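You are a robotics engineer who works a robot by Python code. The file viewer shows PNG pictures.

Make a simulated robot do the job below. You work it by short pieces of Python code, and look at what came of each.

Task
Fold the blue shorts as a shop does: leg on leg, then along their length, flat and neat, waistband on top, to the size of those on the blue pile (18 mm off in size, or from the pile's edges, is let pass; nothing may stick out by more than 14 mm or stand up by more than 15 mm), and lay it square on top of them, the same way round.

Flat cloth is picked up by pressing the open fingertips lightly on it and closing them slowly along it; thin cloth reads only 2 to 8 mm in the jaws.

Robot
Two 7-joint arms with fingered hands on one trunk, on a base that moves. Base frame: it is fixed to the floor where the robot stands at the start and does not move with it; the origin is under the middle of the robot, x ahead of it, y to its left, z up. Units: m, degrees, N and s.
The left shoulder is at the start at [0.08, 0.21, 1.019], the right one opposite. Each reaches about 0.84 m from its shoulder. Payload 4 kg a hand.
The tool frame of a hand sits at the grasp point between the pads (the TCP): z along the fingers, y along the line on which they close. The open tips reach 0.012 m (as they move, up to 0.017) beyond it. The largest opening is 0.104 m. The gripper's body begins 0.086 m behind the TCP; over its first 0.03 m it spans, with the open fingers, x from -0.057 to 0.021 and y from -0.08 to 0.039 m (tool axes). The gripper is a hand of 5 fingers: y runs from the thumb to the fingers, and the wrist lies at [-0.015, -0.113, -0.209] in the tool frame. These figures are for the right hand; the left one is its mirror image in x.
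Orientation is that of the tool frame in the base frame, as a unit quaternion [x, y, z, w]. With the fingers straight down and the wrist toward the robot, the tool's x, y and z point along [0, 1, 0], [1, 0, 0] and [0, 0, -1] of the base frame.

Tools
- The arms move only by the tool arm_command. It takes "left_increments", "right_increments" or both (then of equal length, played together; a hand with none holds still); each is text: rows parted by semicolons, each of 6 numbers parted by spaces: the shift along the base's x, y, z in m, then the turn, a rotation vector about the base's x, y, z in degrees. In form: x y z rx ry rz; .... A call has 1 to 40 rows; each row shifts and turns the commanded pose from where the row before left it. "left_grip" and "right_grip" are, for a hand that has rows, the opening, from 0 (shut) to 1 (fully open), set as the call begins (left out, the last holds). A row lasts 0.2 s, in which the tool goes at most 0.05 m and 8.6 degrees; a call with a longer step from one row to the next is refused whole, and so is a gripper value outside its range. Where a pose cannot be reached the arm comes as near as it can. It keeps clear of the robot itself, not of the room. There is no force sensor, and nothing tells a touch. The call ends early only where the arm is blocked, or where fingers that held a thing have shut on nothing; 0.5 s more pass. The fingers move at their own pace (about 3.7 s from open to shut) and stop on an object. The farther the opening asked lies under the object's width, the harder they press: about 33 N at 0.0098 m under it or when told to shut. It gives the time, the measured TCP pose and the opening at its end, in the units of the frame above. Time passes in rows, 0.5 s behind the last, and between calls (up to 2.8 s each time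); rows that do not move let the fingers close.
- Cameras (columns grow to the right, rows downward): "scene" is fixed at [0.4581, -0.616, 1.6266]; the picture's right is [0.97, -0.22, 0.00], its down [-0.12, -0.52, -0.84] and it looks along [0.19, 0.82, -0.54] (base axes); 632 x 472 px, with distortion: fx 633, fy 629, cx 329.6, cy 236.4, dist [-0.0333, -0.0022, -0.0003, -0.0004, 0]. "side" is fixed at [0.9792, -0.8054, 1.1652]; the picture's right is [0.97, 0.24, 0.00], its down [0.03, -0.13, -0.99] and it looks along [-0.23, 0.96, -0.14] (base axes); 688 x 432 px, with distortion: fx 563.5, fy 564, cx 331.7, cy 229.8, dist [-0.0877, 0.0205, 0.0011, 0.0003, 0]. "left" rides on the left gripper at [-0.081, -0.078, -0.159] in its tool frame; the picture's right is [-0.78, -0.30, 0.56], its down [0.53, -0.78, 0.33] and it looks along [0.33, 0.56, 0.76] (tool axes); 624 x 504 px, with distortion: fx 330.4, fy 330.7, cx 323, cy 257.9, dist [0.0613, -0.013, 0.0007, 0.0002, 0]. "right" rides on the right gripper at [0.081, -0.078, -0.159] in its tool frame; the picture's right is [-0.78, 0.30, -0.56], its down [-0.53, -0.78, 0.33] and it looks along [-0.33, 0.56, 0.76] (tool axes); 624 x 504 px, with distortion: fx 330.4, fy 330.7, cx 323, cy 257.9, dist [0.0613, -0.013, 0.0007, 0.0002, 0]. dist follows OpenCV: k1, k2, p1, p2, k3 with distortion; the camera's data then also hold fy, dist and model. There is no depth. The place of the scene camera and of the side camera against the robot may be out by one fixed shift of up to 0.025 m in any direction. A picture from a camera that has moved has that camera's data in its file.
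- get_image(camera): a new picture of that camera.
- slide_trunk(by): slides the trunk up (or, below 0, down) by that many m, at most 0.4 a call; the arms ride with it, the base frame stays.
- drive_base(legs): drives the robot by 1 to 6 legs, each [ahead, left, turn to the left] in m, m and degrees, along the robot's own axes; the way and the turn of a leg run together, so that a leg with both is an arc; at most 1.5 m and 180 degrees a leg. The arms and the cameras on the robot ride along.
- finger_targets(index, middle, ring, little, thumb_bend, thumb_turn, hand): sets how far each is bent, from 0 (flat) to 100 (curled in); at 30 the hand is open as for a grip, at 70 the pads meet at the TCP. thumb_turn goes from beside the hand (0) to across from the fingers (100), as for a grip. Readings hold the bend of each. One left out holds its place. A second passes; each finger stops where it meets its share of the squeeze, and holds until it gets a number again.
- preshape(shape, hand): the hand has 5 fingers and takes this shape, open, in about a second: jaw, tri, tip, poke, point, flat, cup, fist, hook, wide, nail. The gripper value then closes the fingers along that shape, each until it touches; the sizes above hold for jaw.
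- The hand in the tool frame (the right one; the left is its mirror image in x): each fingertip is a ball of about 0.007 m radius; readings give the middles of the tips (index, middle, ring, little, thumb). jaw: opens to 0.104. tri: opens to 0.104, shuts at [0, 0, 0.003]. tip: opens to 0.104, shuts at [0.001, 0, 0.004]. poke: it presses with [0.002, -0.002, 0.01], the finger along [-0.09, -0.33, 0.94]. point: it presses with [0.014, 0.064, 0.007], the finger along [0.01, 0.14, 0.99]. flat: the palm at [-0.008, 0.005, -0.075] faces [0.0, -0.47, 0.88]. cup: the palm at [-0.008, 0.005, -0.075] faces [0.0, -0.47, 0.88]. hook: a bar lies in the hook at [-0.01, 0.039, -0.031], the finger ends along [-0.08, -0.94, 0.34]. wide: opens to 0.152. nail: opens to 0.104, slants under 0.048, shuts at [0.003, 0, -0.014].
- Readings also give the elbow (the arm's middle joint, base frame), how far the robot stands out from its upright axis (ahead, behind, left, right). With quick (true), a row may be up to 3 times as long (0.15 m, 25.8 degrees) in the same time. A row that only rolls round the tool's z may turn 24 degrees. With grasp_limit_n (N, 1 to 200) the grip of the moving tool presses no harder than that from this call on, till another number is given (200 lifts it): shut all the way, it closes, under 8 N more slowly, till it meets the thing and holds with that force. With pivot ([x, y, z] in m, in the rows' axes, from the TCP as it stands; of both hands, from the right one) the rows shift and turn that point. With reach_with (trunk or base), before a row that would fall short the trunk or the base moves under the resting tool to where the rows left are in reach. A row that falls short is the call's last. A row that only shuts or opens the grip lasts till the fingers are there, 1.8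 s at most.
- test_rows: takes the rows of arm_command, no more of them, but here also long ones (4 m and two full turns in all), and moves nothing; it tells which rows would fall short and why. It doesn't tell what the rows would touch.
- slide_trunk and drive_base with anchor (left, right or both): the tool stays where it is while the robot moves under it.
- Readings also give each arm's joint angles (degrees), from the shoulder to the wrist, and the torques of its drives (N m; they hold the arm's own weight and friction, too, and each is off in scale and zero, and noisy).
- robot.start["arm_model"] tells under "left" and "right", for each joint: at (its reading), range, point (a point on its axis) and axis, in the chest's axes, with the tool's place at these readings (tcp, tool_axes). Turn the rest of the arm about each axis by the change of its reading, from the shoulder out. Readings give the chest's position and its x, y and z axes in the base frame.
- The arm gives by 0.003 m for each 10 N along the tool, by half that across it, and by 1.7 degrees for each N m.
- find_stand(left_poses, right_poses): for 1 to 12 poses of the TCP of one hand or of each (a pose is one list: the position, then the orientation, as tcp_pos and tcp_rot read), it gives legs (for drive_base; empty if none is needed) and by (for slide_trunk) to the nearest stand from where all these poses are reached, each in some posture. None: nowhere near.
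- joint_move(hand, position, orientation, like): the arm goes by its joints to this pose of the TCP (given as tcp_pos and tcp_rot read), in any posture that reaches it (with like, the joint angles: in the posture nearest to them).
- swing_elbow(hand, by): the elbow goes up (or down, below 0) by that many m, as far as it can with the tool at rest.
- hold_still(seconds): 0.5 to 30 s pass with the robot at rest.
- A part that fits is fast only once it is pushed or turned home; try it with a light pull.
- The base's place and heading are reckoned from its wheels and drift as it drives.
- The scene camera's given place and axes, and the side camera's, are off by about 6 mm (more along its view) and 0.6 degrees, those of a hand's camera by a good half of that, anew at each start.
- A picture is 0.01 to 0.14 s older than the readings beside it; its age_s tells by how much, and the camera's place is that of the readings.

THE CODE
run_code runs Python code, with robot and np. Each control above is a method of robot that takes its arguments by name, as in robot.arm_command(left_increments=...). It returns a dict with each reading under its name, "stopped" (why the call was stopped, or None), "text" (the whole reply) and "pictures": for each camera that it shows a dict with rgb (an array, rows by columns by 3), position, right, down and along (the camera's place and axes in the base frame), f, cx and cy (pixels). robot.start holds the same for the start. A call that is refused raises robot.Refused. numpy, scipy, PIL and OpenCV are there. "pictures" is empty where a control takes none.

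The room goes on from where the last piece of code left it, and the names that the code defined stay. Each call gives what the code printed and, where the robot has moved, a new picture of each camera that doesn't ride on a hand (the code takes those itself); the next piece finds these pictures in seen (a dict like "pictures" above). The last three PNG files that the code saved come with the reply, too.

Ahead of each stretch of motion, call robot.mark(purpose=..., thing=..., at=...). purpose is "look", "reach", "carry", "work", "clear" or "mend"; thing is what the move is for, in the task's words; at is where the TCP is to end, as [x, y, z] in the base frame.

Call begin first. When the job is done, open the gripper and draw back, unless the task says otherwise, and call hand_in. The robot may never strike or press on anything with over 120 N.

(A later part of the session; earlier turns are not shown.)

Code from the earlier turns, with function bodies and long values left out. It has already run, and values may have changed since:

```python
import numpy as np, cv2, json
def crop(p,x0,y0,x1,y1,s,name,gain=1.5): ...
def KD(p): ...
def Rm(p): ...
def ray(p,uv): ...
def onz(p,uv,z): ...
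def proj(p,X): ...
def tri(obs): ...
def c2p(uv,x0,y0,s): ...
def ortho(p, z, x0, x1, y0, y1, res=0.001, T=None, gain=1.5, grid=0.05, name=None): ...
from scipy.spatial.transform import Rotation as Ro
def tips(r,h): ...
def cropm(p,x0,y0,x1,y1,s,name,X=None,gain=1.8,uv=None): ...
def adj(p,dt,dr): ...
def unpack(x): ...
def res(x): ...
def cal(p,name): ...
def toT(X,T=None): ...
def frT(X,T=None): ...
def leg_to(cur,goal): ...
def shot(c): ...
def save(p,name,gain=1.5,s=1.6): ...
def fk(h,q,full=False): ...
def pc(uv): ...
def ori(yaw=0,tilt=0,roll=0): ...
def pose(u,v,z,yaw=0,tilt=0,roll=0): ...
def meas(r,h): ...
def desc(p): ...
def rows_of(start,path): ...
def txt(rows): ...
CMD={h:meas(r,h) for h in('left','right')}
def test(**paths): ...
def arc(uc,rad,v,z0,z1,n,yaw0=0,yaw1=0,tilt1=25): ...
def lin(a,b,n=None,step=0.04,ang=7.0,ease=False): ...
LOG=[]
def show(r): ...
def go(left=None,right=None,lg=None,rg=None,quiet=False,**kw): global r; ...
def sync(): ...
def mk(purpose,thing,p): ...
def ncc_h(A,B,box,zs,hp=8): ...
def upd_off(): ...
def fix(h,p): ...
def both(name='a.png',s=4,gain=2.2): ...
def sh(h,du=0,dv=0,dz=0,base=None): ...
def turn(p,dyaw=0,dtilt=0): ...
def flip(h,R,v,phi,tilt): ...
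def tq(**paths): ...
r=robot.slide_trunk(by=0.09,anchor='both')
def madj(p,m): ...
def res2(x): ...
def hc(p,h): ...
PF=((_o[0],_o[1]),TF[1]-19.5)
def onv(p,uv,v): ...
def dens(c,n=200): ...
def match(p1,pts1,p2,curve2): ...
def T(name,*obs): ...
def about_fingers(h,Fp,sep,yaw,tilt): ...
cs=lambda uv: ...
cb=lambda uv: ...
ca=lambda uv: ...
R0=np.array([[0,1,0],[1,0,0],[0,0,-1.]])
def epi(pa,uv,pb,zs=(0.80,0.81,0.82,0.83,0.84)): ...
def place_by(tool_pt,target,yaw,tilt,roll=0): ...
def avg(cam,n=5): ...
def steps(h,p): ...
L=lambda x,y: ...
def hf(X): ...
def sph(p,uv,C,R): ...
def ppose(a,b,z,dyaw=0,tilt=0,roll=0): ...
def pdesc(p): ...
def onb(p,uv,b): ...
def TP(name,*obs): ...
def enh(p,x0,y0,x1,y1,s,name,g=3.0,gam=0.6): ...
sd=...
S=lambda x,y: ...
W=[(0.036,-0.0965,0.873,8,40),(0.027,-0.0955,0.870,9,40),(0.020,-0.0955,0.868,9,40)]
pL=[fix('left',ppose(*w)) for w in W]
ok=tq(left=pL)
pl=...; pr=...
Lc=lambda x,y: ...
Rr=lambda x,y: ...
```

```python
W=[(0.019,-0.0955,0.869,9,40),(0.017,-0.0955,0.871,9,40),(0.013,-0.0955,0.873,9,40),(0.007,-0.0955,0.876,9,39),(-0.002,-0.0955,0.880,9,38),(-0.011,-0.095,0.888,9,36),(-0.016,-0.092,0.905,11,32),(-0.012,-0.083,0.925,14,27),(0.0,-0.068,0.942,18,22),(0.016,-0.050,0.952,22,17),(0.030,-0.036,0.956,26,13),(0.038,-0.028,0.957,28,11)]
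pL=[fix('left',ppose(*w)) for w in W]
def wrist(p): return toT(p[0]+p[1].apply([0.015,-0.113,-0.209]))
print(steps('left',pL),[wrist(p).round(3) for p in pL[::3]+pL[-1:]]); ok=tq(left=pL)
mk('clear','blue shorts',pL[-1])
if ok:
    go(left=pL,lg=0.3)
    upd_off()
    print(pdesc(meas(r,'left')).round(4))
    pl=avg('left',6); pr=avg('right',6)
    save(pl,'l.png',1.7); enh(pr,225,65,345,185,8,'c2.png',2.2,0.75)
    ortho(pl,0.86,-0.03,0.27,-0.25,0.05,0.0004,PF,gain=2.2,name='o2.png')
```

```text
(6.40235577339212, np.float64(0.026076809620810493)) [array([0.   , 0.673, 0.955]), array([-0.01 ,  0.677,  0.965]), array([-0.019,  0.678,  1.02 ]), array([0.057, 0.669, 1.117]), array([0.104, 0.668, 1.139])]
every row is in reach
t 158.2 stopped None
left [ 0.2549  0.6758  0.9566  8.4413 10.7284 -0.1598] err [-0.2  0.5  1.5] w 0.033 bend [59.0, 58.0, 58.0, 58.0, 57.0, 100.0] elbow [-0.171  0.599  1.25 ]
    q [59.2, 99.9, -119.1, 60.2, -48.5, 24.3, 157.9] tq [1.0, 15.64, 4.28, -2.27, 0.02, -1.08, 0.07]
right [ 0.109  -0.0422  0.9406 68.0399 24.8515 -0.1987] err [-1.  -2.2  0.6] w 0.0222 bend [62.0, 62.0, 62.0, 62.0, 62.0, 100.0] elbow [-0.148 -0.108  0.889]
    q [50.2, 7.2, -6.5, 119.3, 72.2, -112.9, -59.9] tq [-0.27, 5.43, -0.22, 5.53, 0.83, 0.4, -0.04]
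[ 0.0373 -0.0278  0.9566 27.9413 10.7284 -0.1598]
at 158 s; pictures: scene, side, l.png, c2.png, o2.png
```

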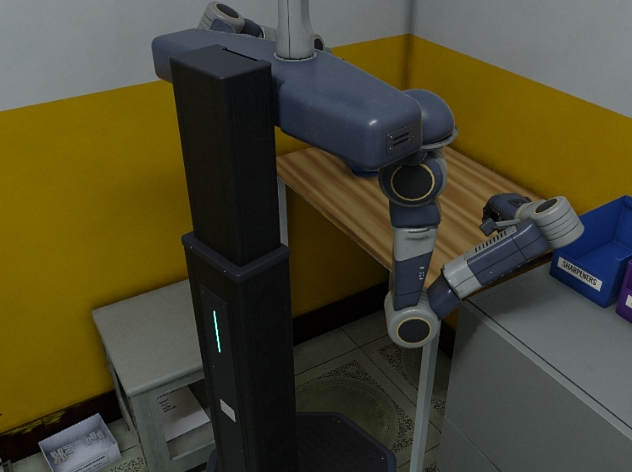

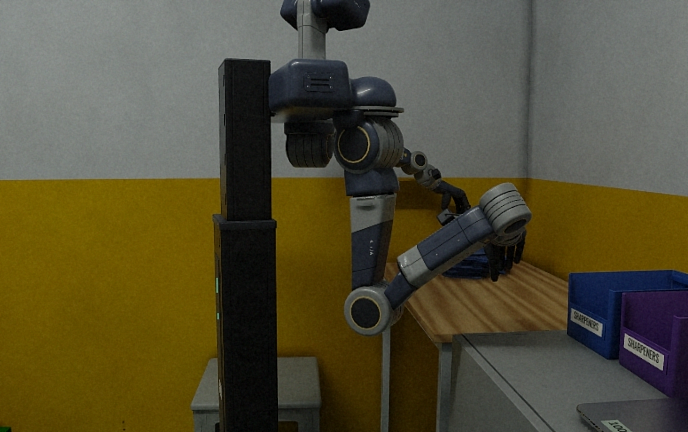

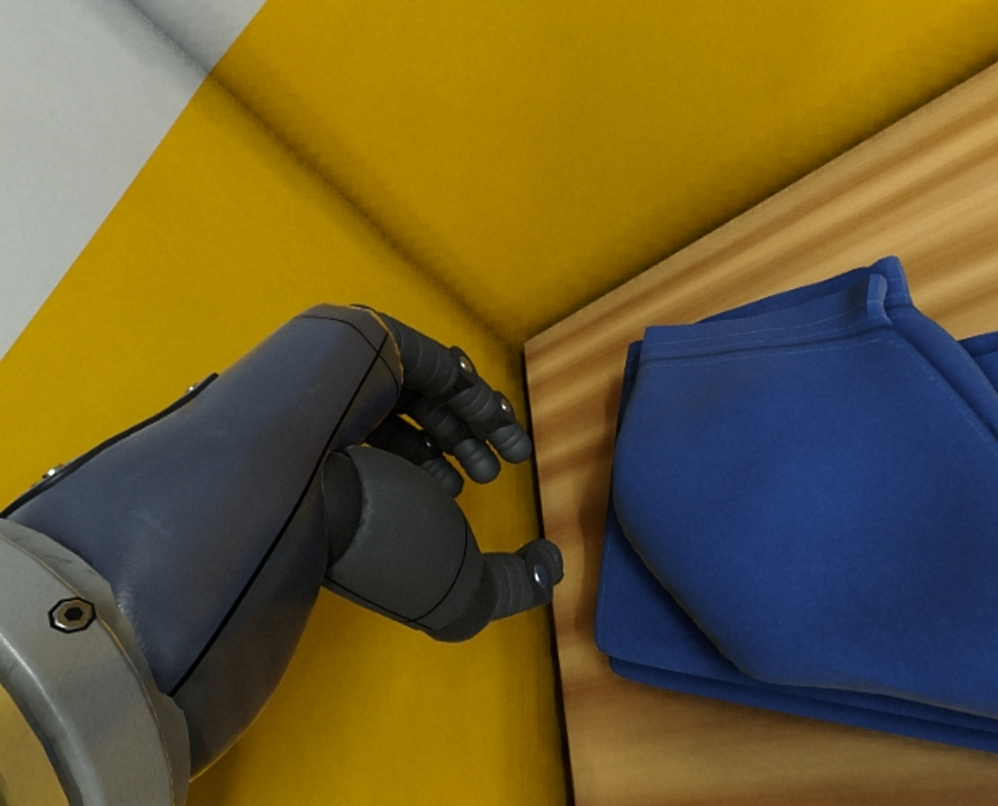

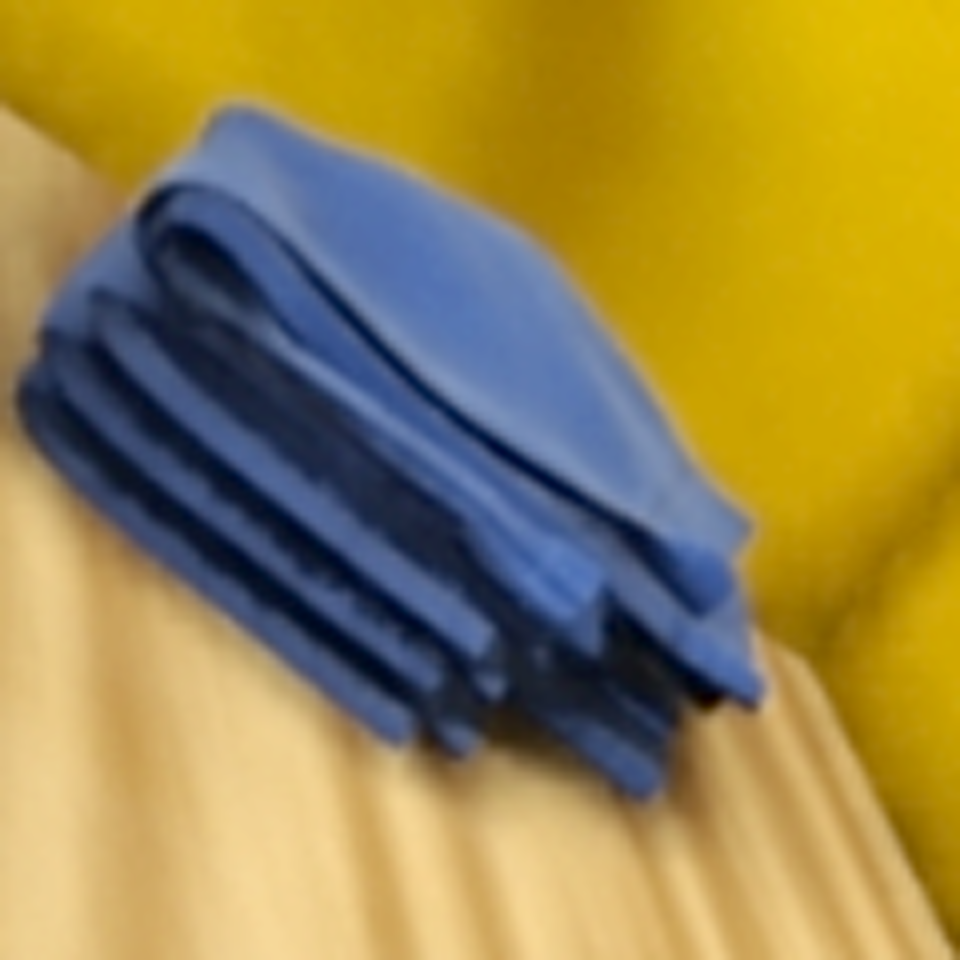

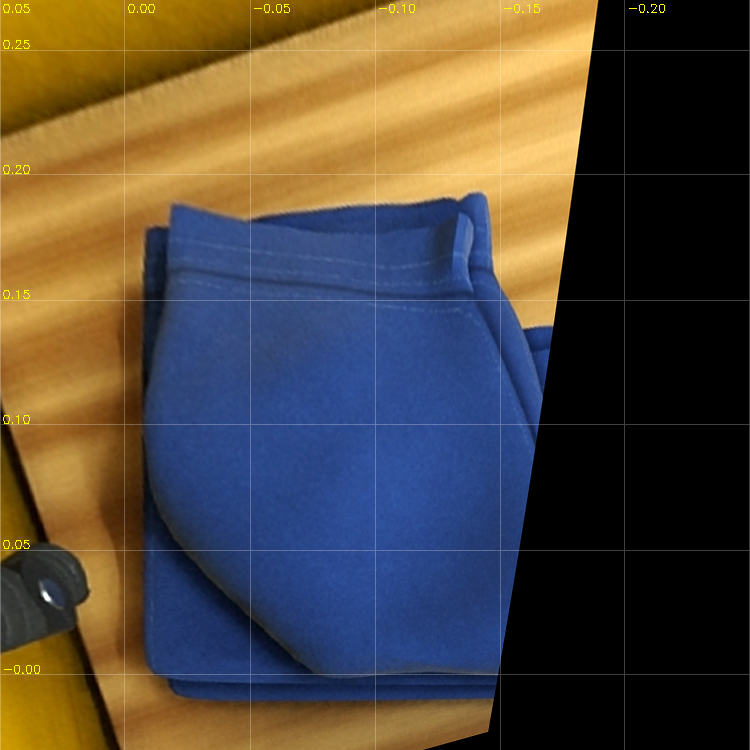

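```python
pl_top=pl; pr_top=pr
m=meas(r,'left')
def rel(px,R,tilt):
    dd=ray(pl,pc(px))[0]; dd/=np.linalg.norm(dd)
    dt=m[1].inv().apply(dd); ot=m[1].inv().apply(np.array(pl['position'])-m[0])
    Rl=Ro.from_euler('y',-tilt,degrees=True)*Ro.from_matrix(R0)
    dd=Rl.apply(dt); o=Rl.apply(ot); b=dd@o; q=b*b-(o@o-R*R)
    return (o+dd*(-b+np.sqrt(max(q,0)))).round(3)
for R in (0.09,0.1): print('lift60 FC',rel((440,742),R,25),'FO',rel((825,455),R-0.005,25))
print('closed FC',rel((372,687),0.1,15.5),'FO',rel((767,440),0.092,15.5))
enh(pl,360,190,624,490,3.2,'c1.png',2.6,0.7)
Lc=lambda x,y:(pl,pc((x,y))); Rr=lambda x,y:(pr,c2p((x,y),225,65,8))
TP('WC',Lc(646,327),Rr(753,522)); TP('crest',Lc(876,276),Rr(712,545)); TP('inner WO',Lc(898,260),Rr(762,700))
TP('fold start',Lc(760,675),Rr(222,112))
print([toT(onz(pl,pc(q),0.843)[0],PF).round(4) for q in ((629,344),(597,640),(606,655),(990,712))])
```

```text
lift60 FC [-0.051  0.066 -0.034] FO [-0.031 -0.092 -0.019]
lift60 FC [-0.043  0.078 -0.046] FO [-0.031 -0.092 -0.019]
closed FC [-0.029  0.094 -0.017] FO [-0.    -0.082 -0.042]
WC [ 0.1843 -0.0212  0.8634] [0.0006 0.0006]
crest [ 0.1629 -0.1373  0.8784] [0.003 0.003]
inner WO [ 0.1955 -0.1445  0.8536] [0.0007 0.0007]
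fold start [-0.0002 -0.0851  0.8686] [0. 0.]
[array([0.1922, 0.0015, 0.843 ]), array([ 0.0062, -0.0005,  0.843 ]), array([-0.    , -0.0064,  0.843 ]), array([ 0.0031, -0.1475,  0.843 ])]
at 158 s; pictures: c1.png
```

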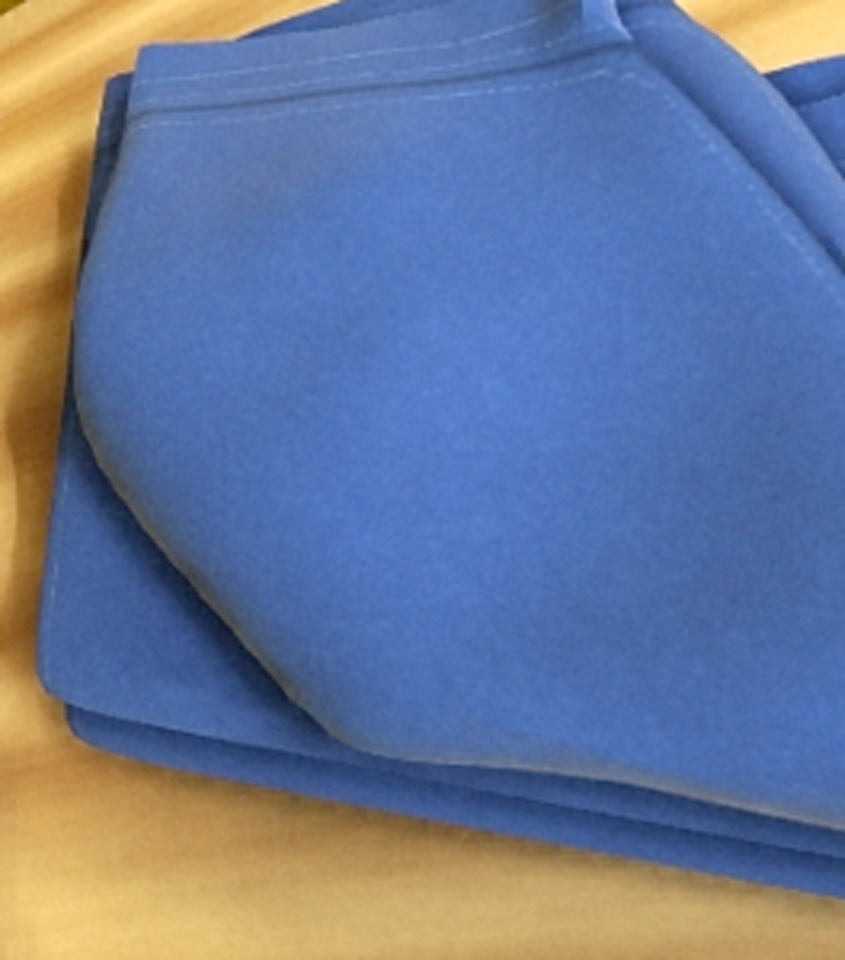

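```python
mk('mend','blue shorts',ppose(0.012,-0.102,0.863))
r=robot.preshape(shape='tip',hand='left'); LOG.append(r); show(r)
m=meas(r,'left'); tl=m[1].inv().apply(tips(r,'left')-m[0]); print(tl.round(4))
pl=avg('left',2); save(pl,'l.png',1.7)
```

```text
t 159.2 stopped None
left [ 0.2546  0.6758  0.9564  8.432  10.6688 -0.0608] err [-0.5  0.5  1.3] w 0.0979 bend [31.0, 91.0, 94.0, 92.0, 31.0, 97.0] elbow [-0.171  0.599  1.25 ]
    q [59.3, 99.9, -119.2, 60.4, -48.6, 24.1, 157.9] tq [0.42, 15.01, 4.57, -2.63, 0.12, -0.92, -0.01]
right [ 0.109  -0.0422  0.9405 68.0399 24.8515 -0.1987] err [-1.  -2.2  0.5] w 0.0222 bend [62.0, 62.0, 62.0, 62.0, 62.0, 100.0] elbow [-0.148 -0.108  0.889]
    q [50.1, 7.2, -6.5, 119.3, 72.1, -112.8, -59.9] tq [0.06, 6.33, -0.57, 5.35, 0.77, 0.38, -0.09]
[[ 0.0002  0.0586  0.002 ]
 [ 0.009  -0.0031 -0.0452]
 [ 0.0252 -0.0065 -0.0533]
 [ 0.0372 -0.0086 -0.0559]
 [ 0.0003 -0.0582  0.0019]]
at 159 s; pictures: scene, side, l.png
```

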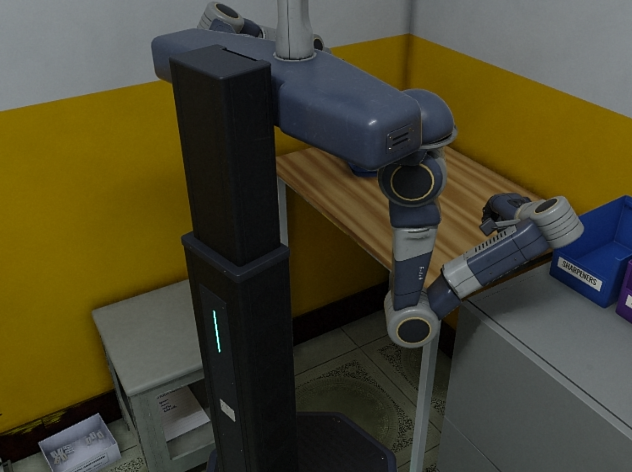

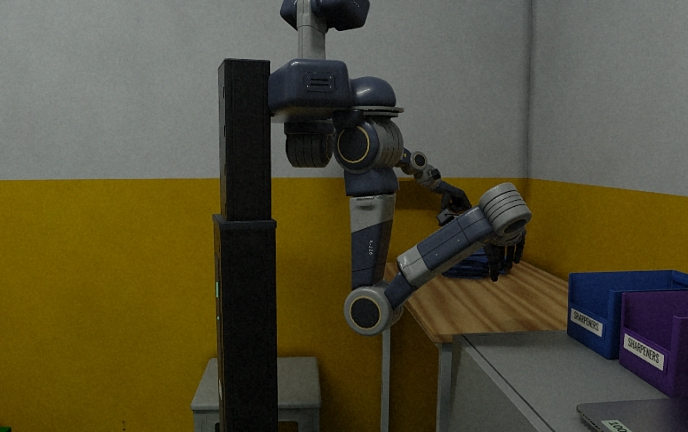

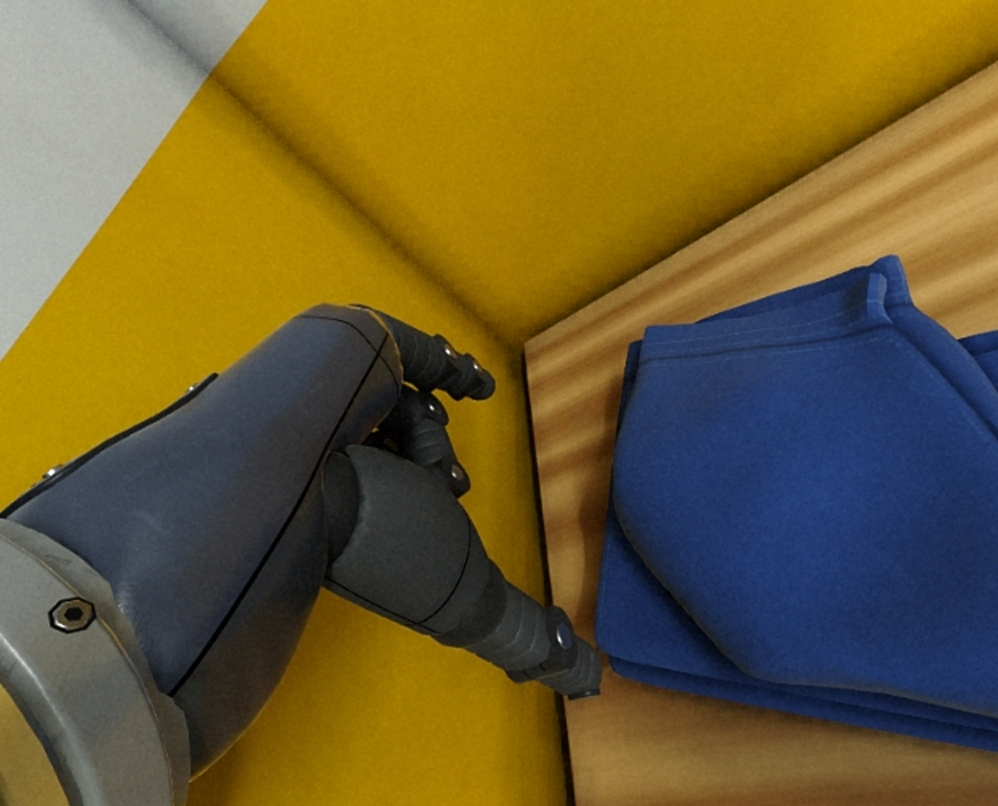

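```python
def pfing(Fp,sep,dyaw,tilt,roll=0):
    R=ori(-19.5+dyaw,tilt,roll); return (np.array(frT(Fp,PF))-R.apply([0,sep/2,0.004]),R)
P=fix('left',pfing([0.038,-0.100,0.868],0.055,4,13))
Pm=sh('left',dz=0.035,base=P)
pL=lin(CMD['left'],Pm,8,ease=True)+lin(Pm,P,3)
print(pdesc(P),steps('left',pL)); ok=tq(left=pL)
if ok:
    go(left=pL,lg=0.385)
    print(pdesc(meas(r,'left')).round(4)); print(np.array([toT(x,PF) for x in tips(r,'left')]).round(4))
    pl=avg('left',4); pr=avg('right',4)
    enh(pl,150,60,624,504,2.1,'l.png',2.0,0.8); enh(pr,225,65,345,185,8,'c2.png',2.2,0.75)
```

```text
[ 0.0108 -0.1024  0.8642  4.     13.     -0.    ] (3.6493161741932822, np.float64(0.014643685600171463))
every row is in reach
t 161.8 stopped None
left [  0.2048   0.6144   0.8661 -15.6419  13.1594  -0.178 ] err [-0.2 -0.   1.9] w 0.0385 bend [54.0, 93.0, 95.0, 96.0, 54.0, 100.0] elbow [-0.224  0.611  1.14 ]
    q [69.4, 79.5, -105.5, 63.5, -47.4, 34.8, 118.7] tq [0.4, 12.91, 4.6, 0.54, 0.34, -0.5, -0.02]
right [ 0.1089 -0.0422  0.9406 68.0399 24.8515 -0.1987] err [-1.1 -2.2  0.6] w 0.0222 bend [62.0, 62.0, 62.0, 62.0, 62.0, 100.0] elbow [-0.148 -0.108  0.889]
    q [50.1, 7.2, -6.6, 119.3, 72.1, -112.8, -59.9] tq [-0.39, 5.79, -0.49, 5.21, 0.83, 0.41, -0.08]
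[ 0.0106 -0.1025  0.8661  3.8581 13.1594 -0.178 ]
[[ 0.0375 -0.1011  0.8684]
 [-0.0044 -0.0945  0.9122]
 [-0.0101 -0.079   0.9185]
 [-0.0146 -0.0679  0.9246]
 [-0.0157 -0.104   0.8568]]
at 162 s; pictures: scene, side, l.png, c2.png
```

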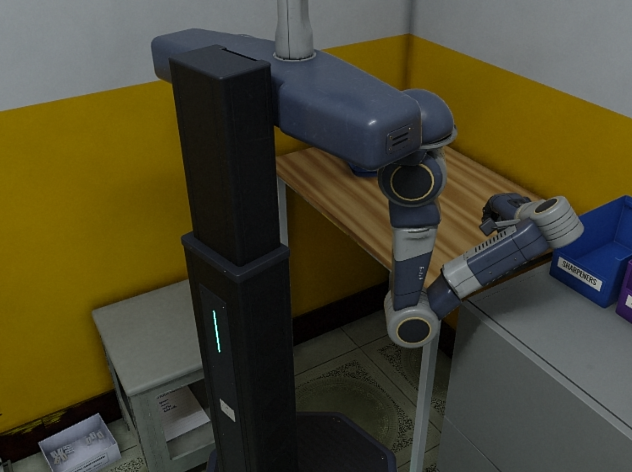

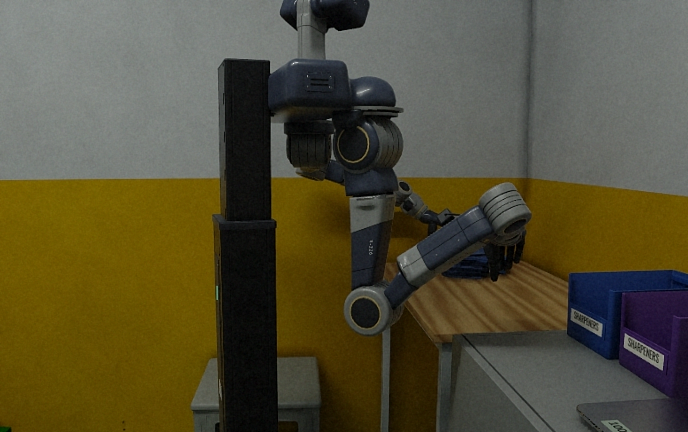

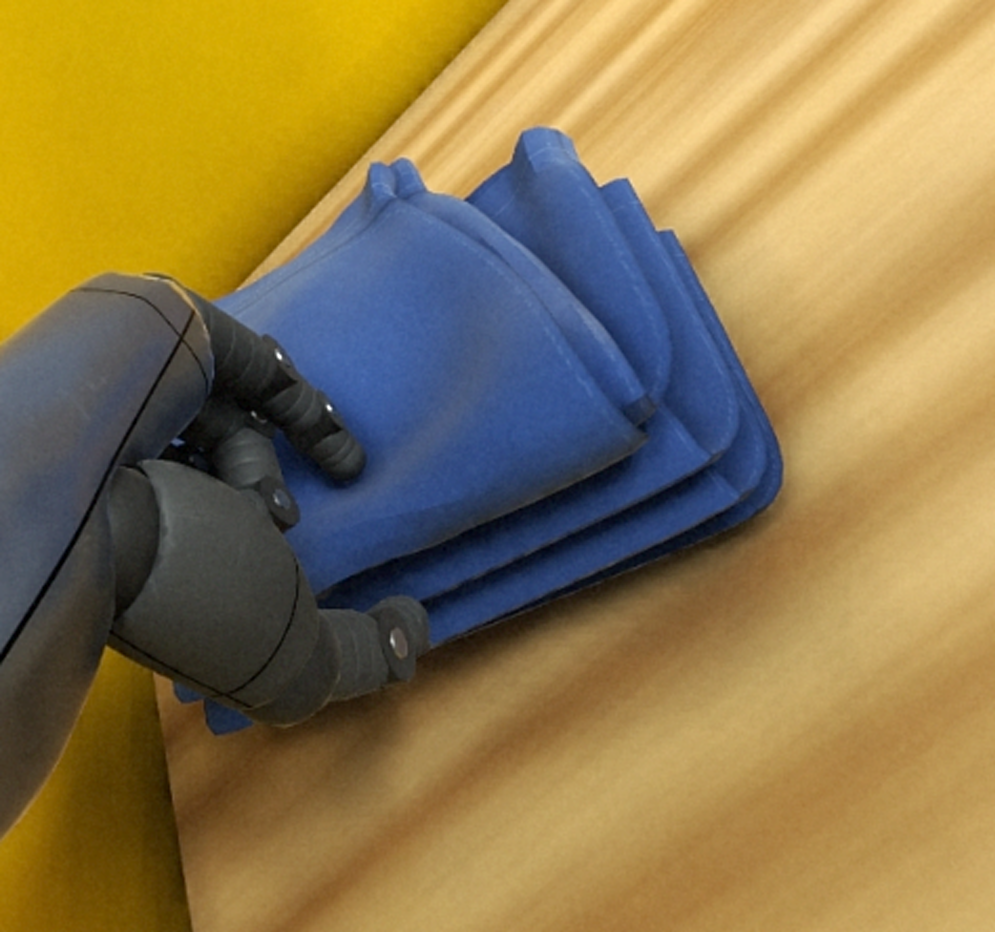

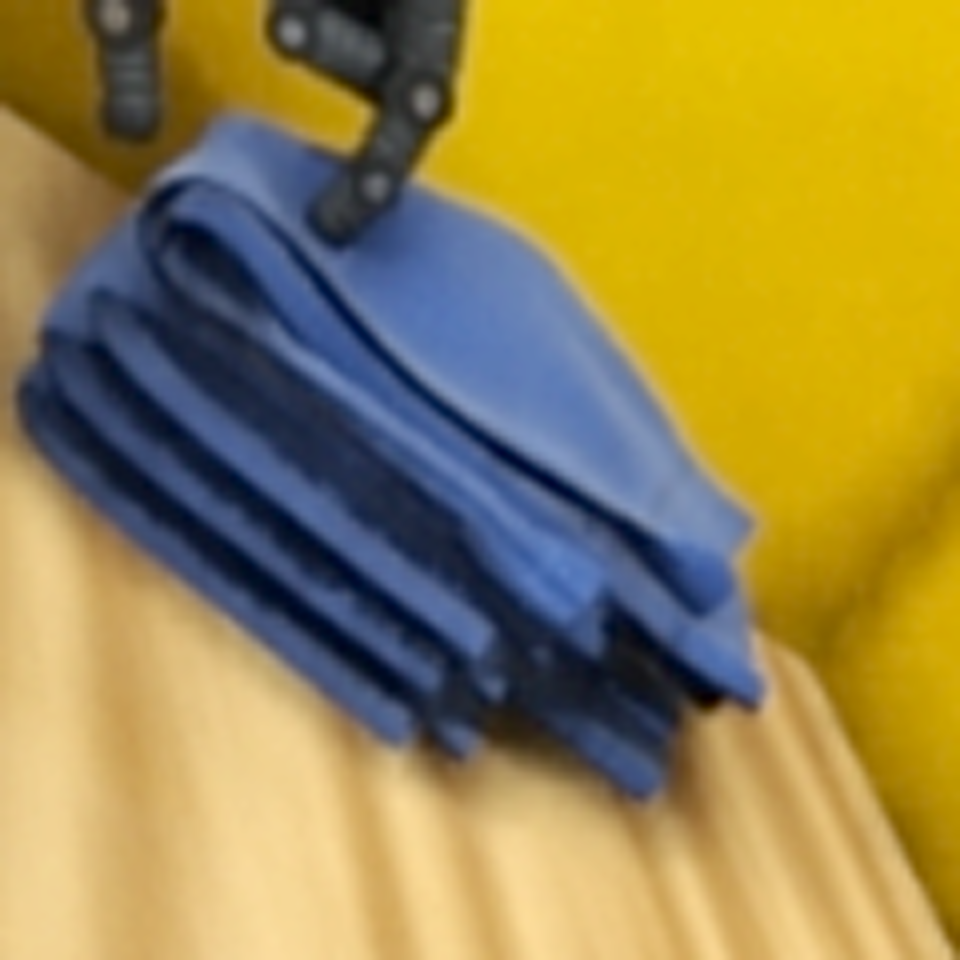

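```python
upd_off()
seps=[0.0494,0.0438,0.0382,0.0326,0.027,0.0215,0.019,0.019]; zf=[0.865,0.863,0.8625,0.8625,0.863,0.8635,0.8635,0.8635]; tl_=[11.5,10.5,11,13,16,20,23,24]
pL=[fix('left',pfing([0.0365,-0.101,z],s,4,t)) for s,z,t in zip(seps,zf,tl_)]
print(steps('left',pL),tq(left=pL))
go(left=pL,lg=0.0,grasp_limit_n=12)
print(pdesc(meas(r,'left')).round(4)); tp=np.array([toT(x,PF) for x in tips(r,'left')]); print(tp.round(4), np.linalg.norm(tp[0]-tp[4]))
pl=avg('left',4); pr=avg('right',4)
enh(pl,150,60,624,504,2.1,'l.png',2.0,0.8); enh(pr,225,65,345,185,8,'c2.png',2.2,0.75)
```

```text
every row is in reach
(4.000015392890685, np.float64(0.002934889613409731)) True
t 163.9 stopped None
left [  0.2188   0.6107   0.8647 -15.5218  23.6045  -0.0634] err [-1.2  0.8  3.3] w 0.0 bend [68.0, 95.0, 97.0, 98.0, 68.0, 100.0] elbow [-0.24   0.598  1.087]
    q [72.2, 69.8, -97.3, 61.9, -44.4, 34.6, 105.8] tq [-0.01, 11.5, 3.56, 1.75, 0.25, -0.09, -0.03]
right [ 0.109  -0.0423  0.9405 68.0399 24.8515 -0.1987] err [-1.  -2.3  0.5] w 0.0222 bend [62.0, 62.0, 62.0, 62.0, 62.0, 100.0] elbow [-0.148 -0.108  0.889]
    q [50.1, 7.3, -6.6, 119.2, 72.1, -112.7, -59.9] tq [0.19, 5.76, -0.63, 5.18, 0.85, 0.37, -0.07]
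[ 0.0251 -0.1012  0.8647  3.9782 23.6045 -0.0634]
[[ 0.0309 -0.1037  0.8619]
 [ 0.0006 -0.0946  0.9097]
 [-0.0065 -0.0785  0.914 ]
 [-0.0108 -0.0679  0.9197]
 [ 0.013  -0.102   0.8553]] 0.019162724232217165
at 164 s; pictures: scene, side, l.png, c2.png
```

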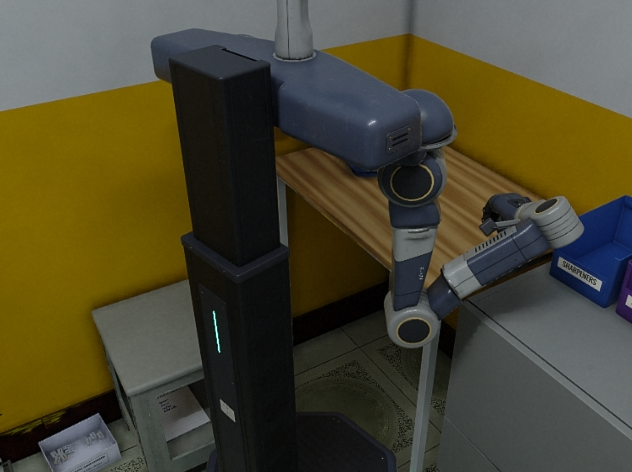

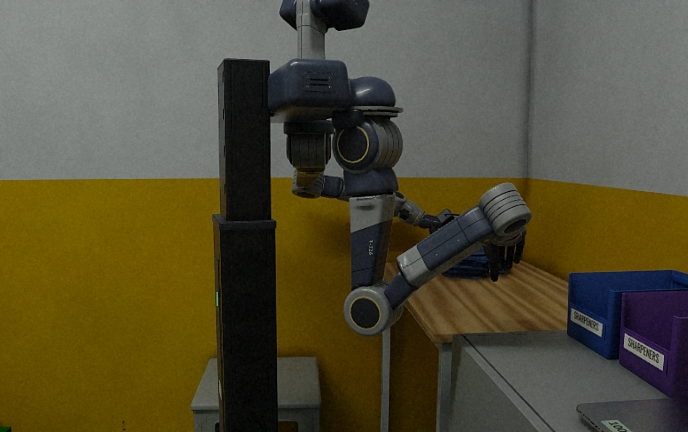

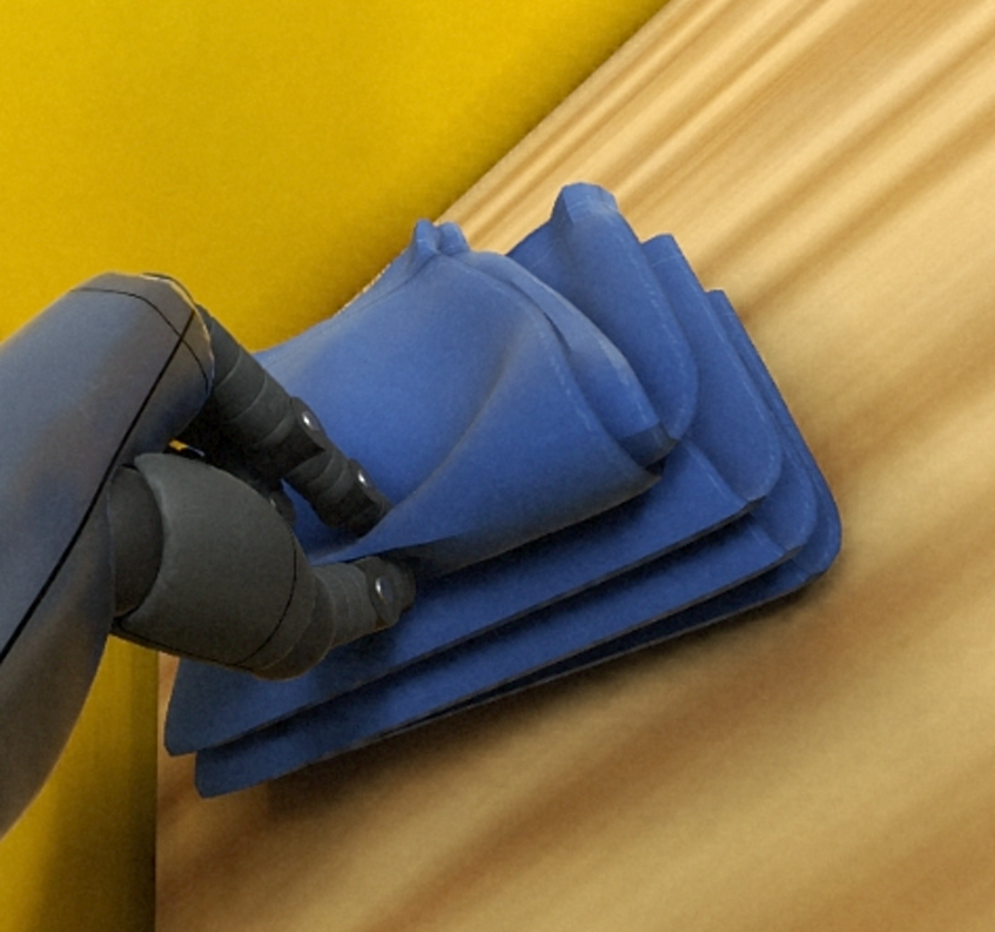

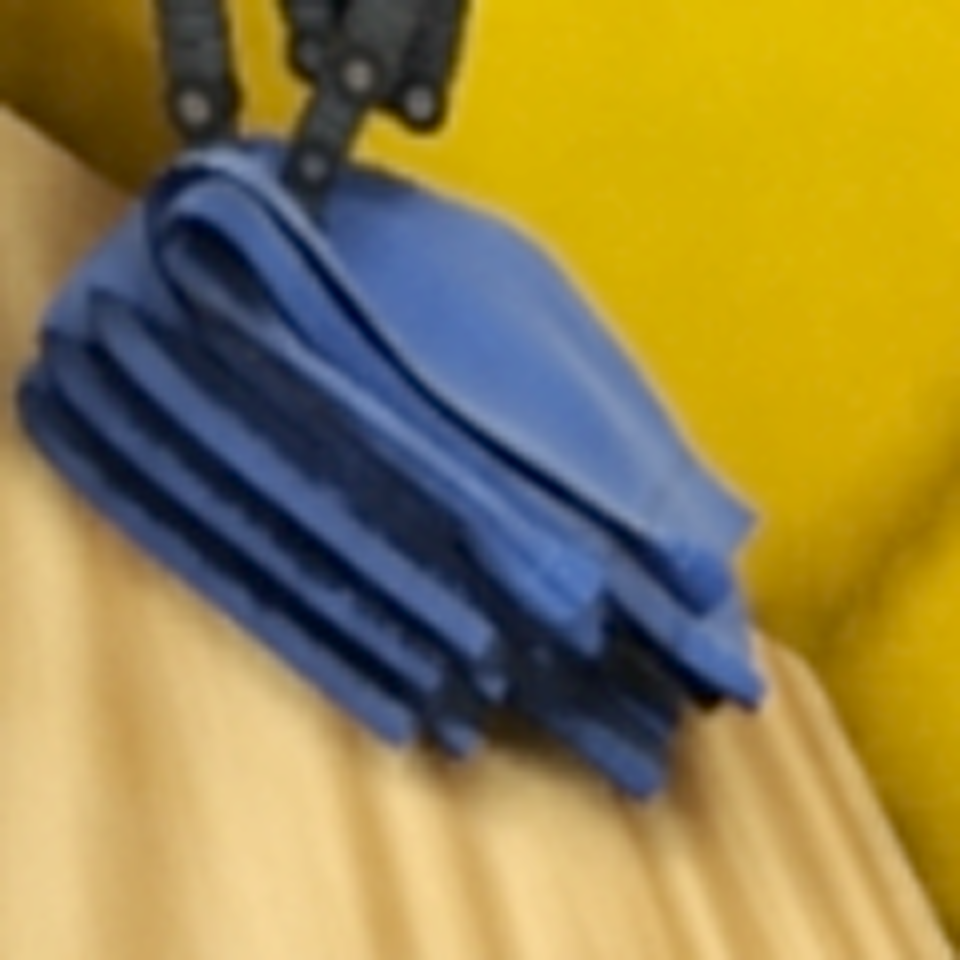

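```python
W=[(0.026,-0.101,0.870,4,25),(0.030,-0.101,0.883,4,26),(0.037,-0.102,0.898,4,27),(0.046,-0.103,0.913,4,27),(0.056,-0.104,0.926,4,26),(0.063,-0.105,0.934,4,25)]
pL=[fix('left',ppose(*w)) for w in W]
print(steps('left',pL),tq(left=pL))
go(left=pL)
print(pdesc(meas(r,'left')).round(4)); tp=np.array([toT(x,PF) for x in tips(r,'left')]); print(np.linalg.norm(tp[0]-tp[4]))
pl=avg('left',4); pr=avg('right',4)
enh(pl,150,160,624,504,2.1,'l.png',2.6,0.7); enh(pr,225,55,345,185,8,'c2.png',2.2,0.75)
```

```text
every row is in reach
(1.0000038482226725, np.float64(0.017521415467935255)) True
t 165.6 stopped None
left [  0.2535   0.5941   0.9341 -15.4962  24.773    0.2316] err [-0.  -0.5  2. ] w 0.0 bend [68.0, 100.0, 100.0, 100.0, 69.0, 100.0] elbow [-0.219  0.61   1.135]
    q [68.5, 79.1, -97.8, 65.9, -43.1, 31.5, 116.0] tq [0.39, 13.73, 5.59, 1.35, 0.5, -0.67, 0.03]
right [ 0.1092 -0.0422  0.9405 68.0399 24.8515 -0.1987] err [-0.8 -2.2  0.5] w 0.0222 bend [62.0, 62.0, 62.0, 62.0, 62.0, 100.0] elbow [-0.148 -0.108  0.889]
    q [50.1, 7.2, -6.6, 119.3, 72.1, -112.8, -59.9] tq [-0.25, 5.35, -0.24, 5.02, 0.82, 0.37, -0.04]
[ 0.0633 -0.1053  0.9341  4.0038 24.773   0.2316]
0.017849929971851468
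at 166 s; pictures: scene, side, l.png, c2.png
```

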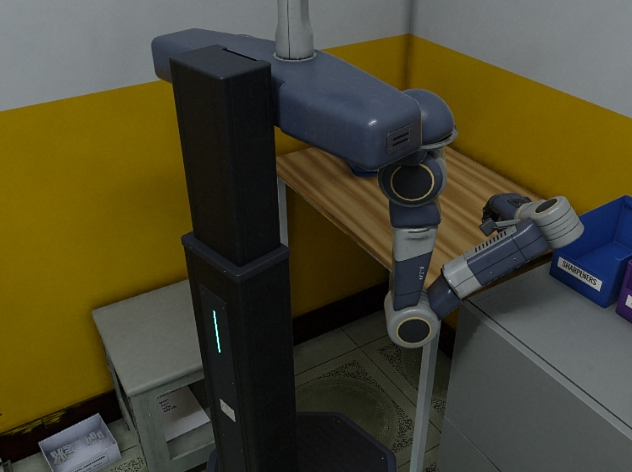

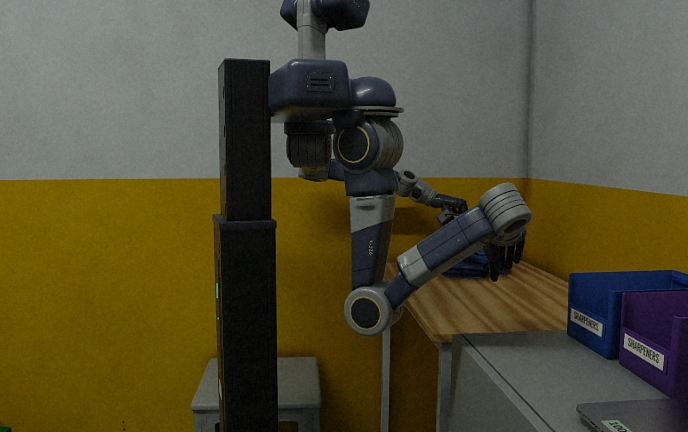

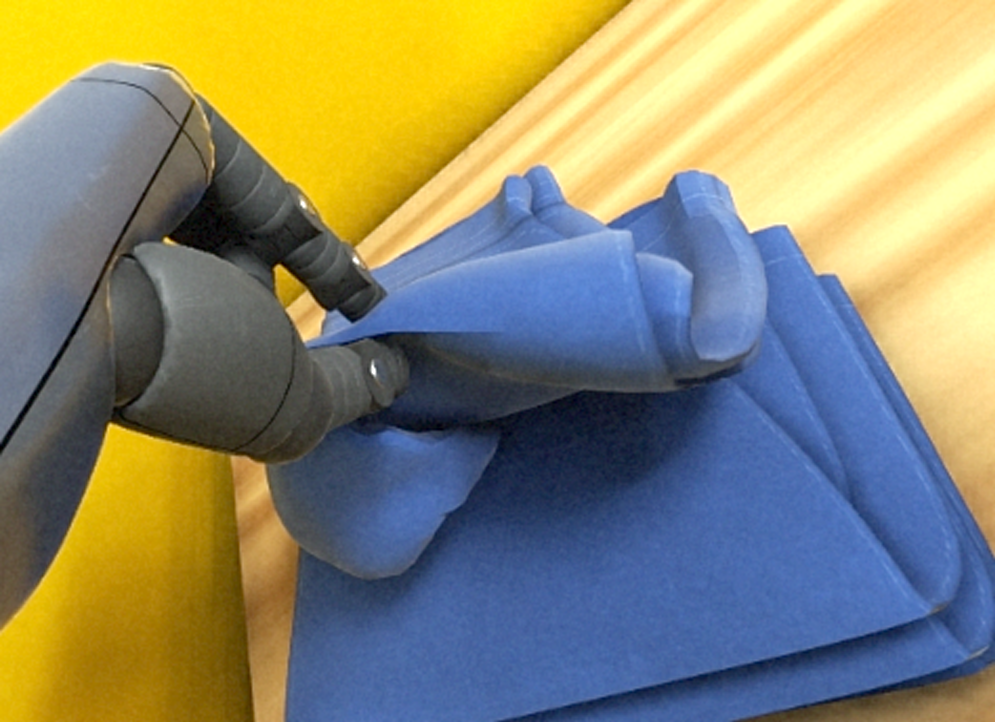

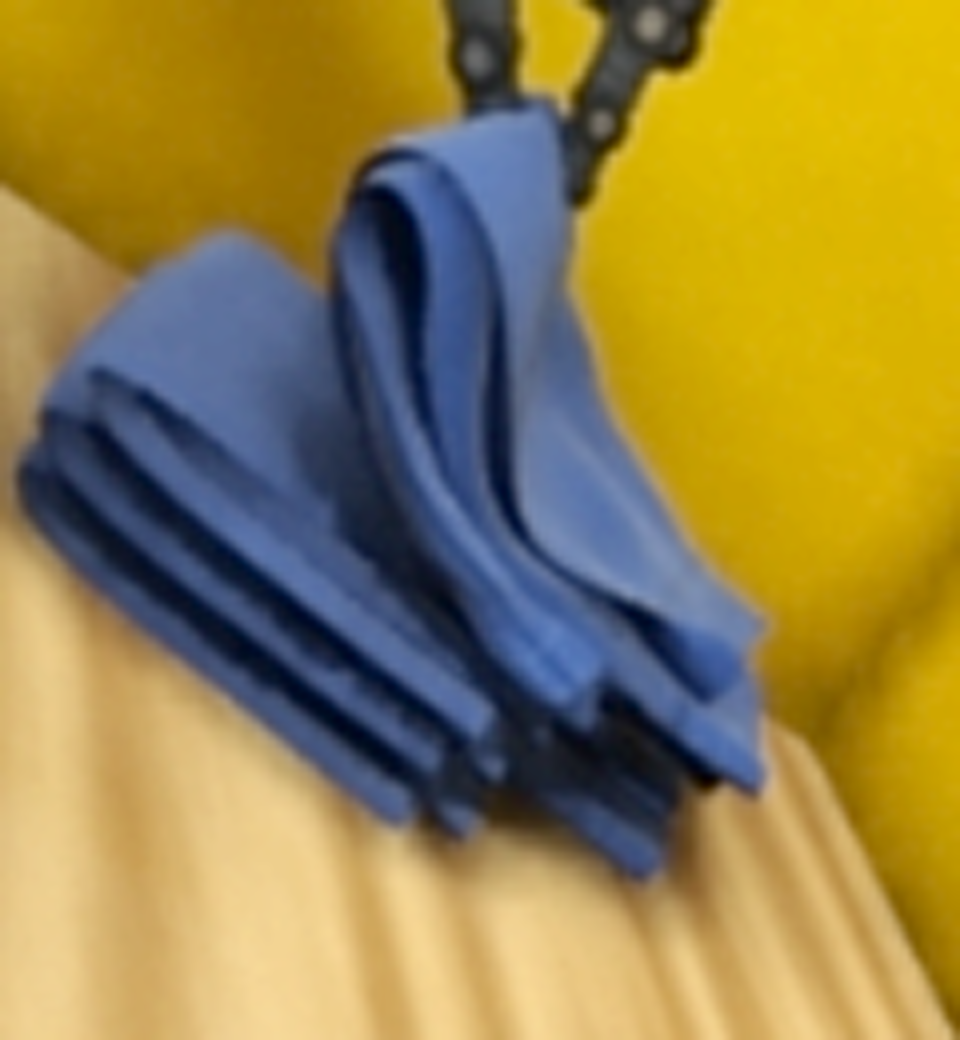

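```python
pl=avg('left',10)
enh(pl,260,290,440,460,5.5,'c1.png',3.6,0.6)
ortho(pl,0.848,-0.03,0.22,-0.22,0.03,0.0003,PF,gain=3.0,name='o2.png')
Lc=lambda x,y:(pl,c2p((x,y),150,160,2.1))
for nm,uv in (('FC',(372,578)),('left',(300,547)),('left2',(268,465)),('mid',(445,515)),('tongue',(500,435))):
    print(nm,[toT(onz(pl,Lc(*uv)[1],z)[0],PF).round(3) for z in (0.846,0.856,0.866,0.88)])
print(toT(np.array(pl['position']),PF))
```

```text
FC [array([ 0.045, -0.038,  0.846]), array([ 0.039, -0.046,  0.856]), array([ 0.033, -0.054,  0.866]), array([ 0.025, -0.065,  0.88 ])]
left [array([ 0.067, -0.001,  0.846]), array([ 0.06 , -0.011,  0.856]), array([ 0.053, -0.021,  0.866]), array([ 0.043, -0.035,  0.88 ])]
left2 [array([0.113, 0.024, 0.846]), array([0.103, 0.013, 0.856]), array([0.094, 0.002, 0.866]), array([ 0.081, -0.013,  0.88 ])]
mid [array([ 0.057, -0.07 ,  0.846]), array([ 0.05 , -0.077,  0.856]), array([ 0.044, -0.083,  0.866]), array([ 0.034, -0.092,  0.88 ])]
tongue [array([ 0.077, -0.097,  0.846]), array([ 0.07 , -0.102,  0.856]), array([ 0.062, -0.107,  0.866]), array([ 0.052, -0.114,  0.88 ])]
[-0.0737 -0.1967  1.0453]
at 166 s; pictures: c1.png, o2.png
```

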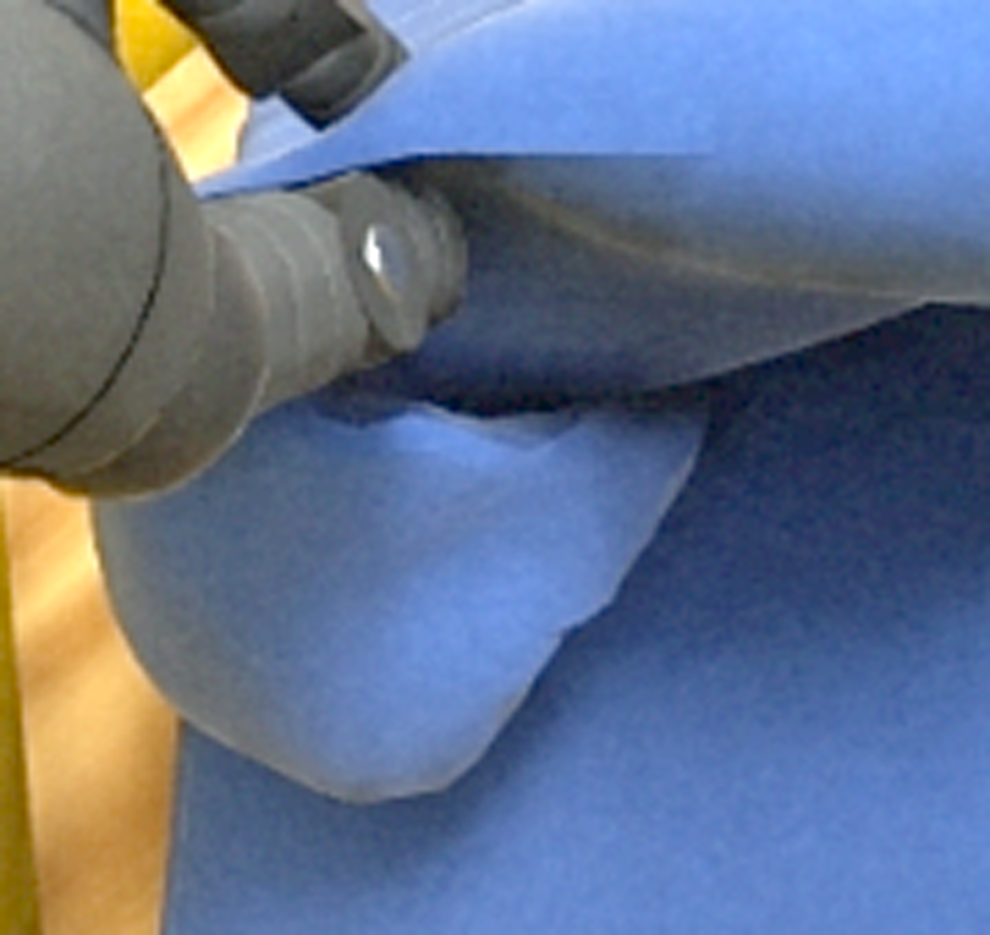

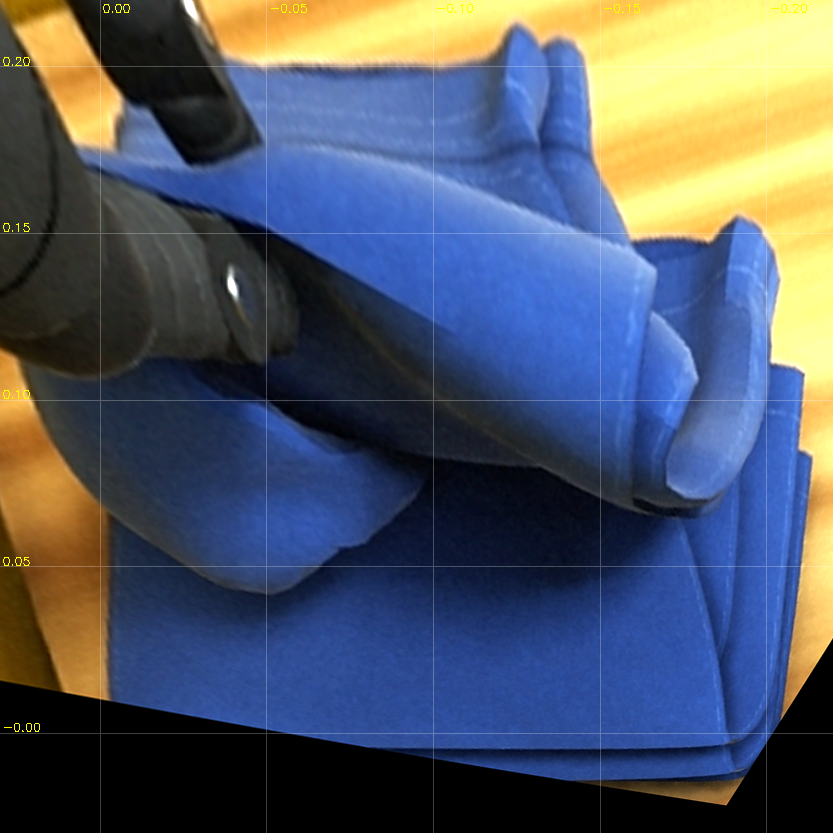

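```python
W=[(0.072,-0.105,0.945,4,24),(0.083,-0.105,0.958,4,22),(0.095,-0.105,0.971,4,20),(0.107,-0.105,0.983,4,18),(0.115,-0.105,0.991,4,17)]
pL=[fix('left',ppose(*w)) for w in W]
print(steps('left',pL)); ok=tq(left=pL)
if ok:
    go(left=pL)
    print(pdesc(meas(r,'left')).round(4)); tp=np.array([toT(x,PF) for x in tips(r,'left')]); print(np.linalg.norm(tp[0]-tp[4]))
    pl=avg('left',6); pr=avg('right',4)
    enh(pl,150,160,624,504,2.1,'l.png',2.6,0.7); enh(pr,225,45,355,185,7,'c2.png',2.2,0.75)
```

```text
(2.000007696445342, np.float64(0.017691806012954142))
every row is in reach
t 167.0 stopped None
left [  0.3031   0.5771   0.9911 -15.6012  16.9185   0.2092] err [ 0.5 -0.1  2. ] w 0.0 bend [68.0, 100.0, 100.0, 100.0, 69.0, 100.0] elbow [-0.153  0.599  1.211]
    q [55.6, 93.4, -103.1, 58.2, -42.6, 35.7, 131.7] tq [0.45, 15.4, 5.27, -1.09, 0.47, -0.82, 0.04]
right [ 0.1093 -0.0424  0.9404 68.0399 24.8515 -0.1987] err [-0.7 -2.4  0.4] w 0.0222 bend [62.0, 62.0, 62.0, 62.0, 62.0, 100.0] elbow [-0.148 -0.108  0.889]
    q [50.1, 7.2, -6.5, 119.3, 72.2, -112.9, -59.9] tq [0.02, 5.45, 0.05, 5.6, 0.8, 0.35, -0.04]
[ 0.1157 -0.1048  0.9911  3.8988 16.9185  0.2092]
0.017849929971851412
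at 167 s; pictures: scene, side, l.png, c2.png
```

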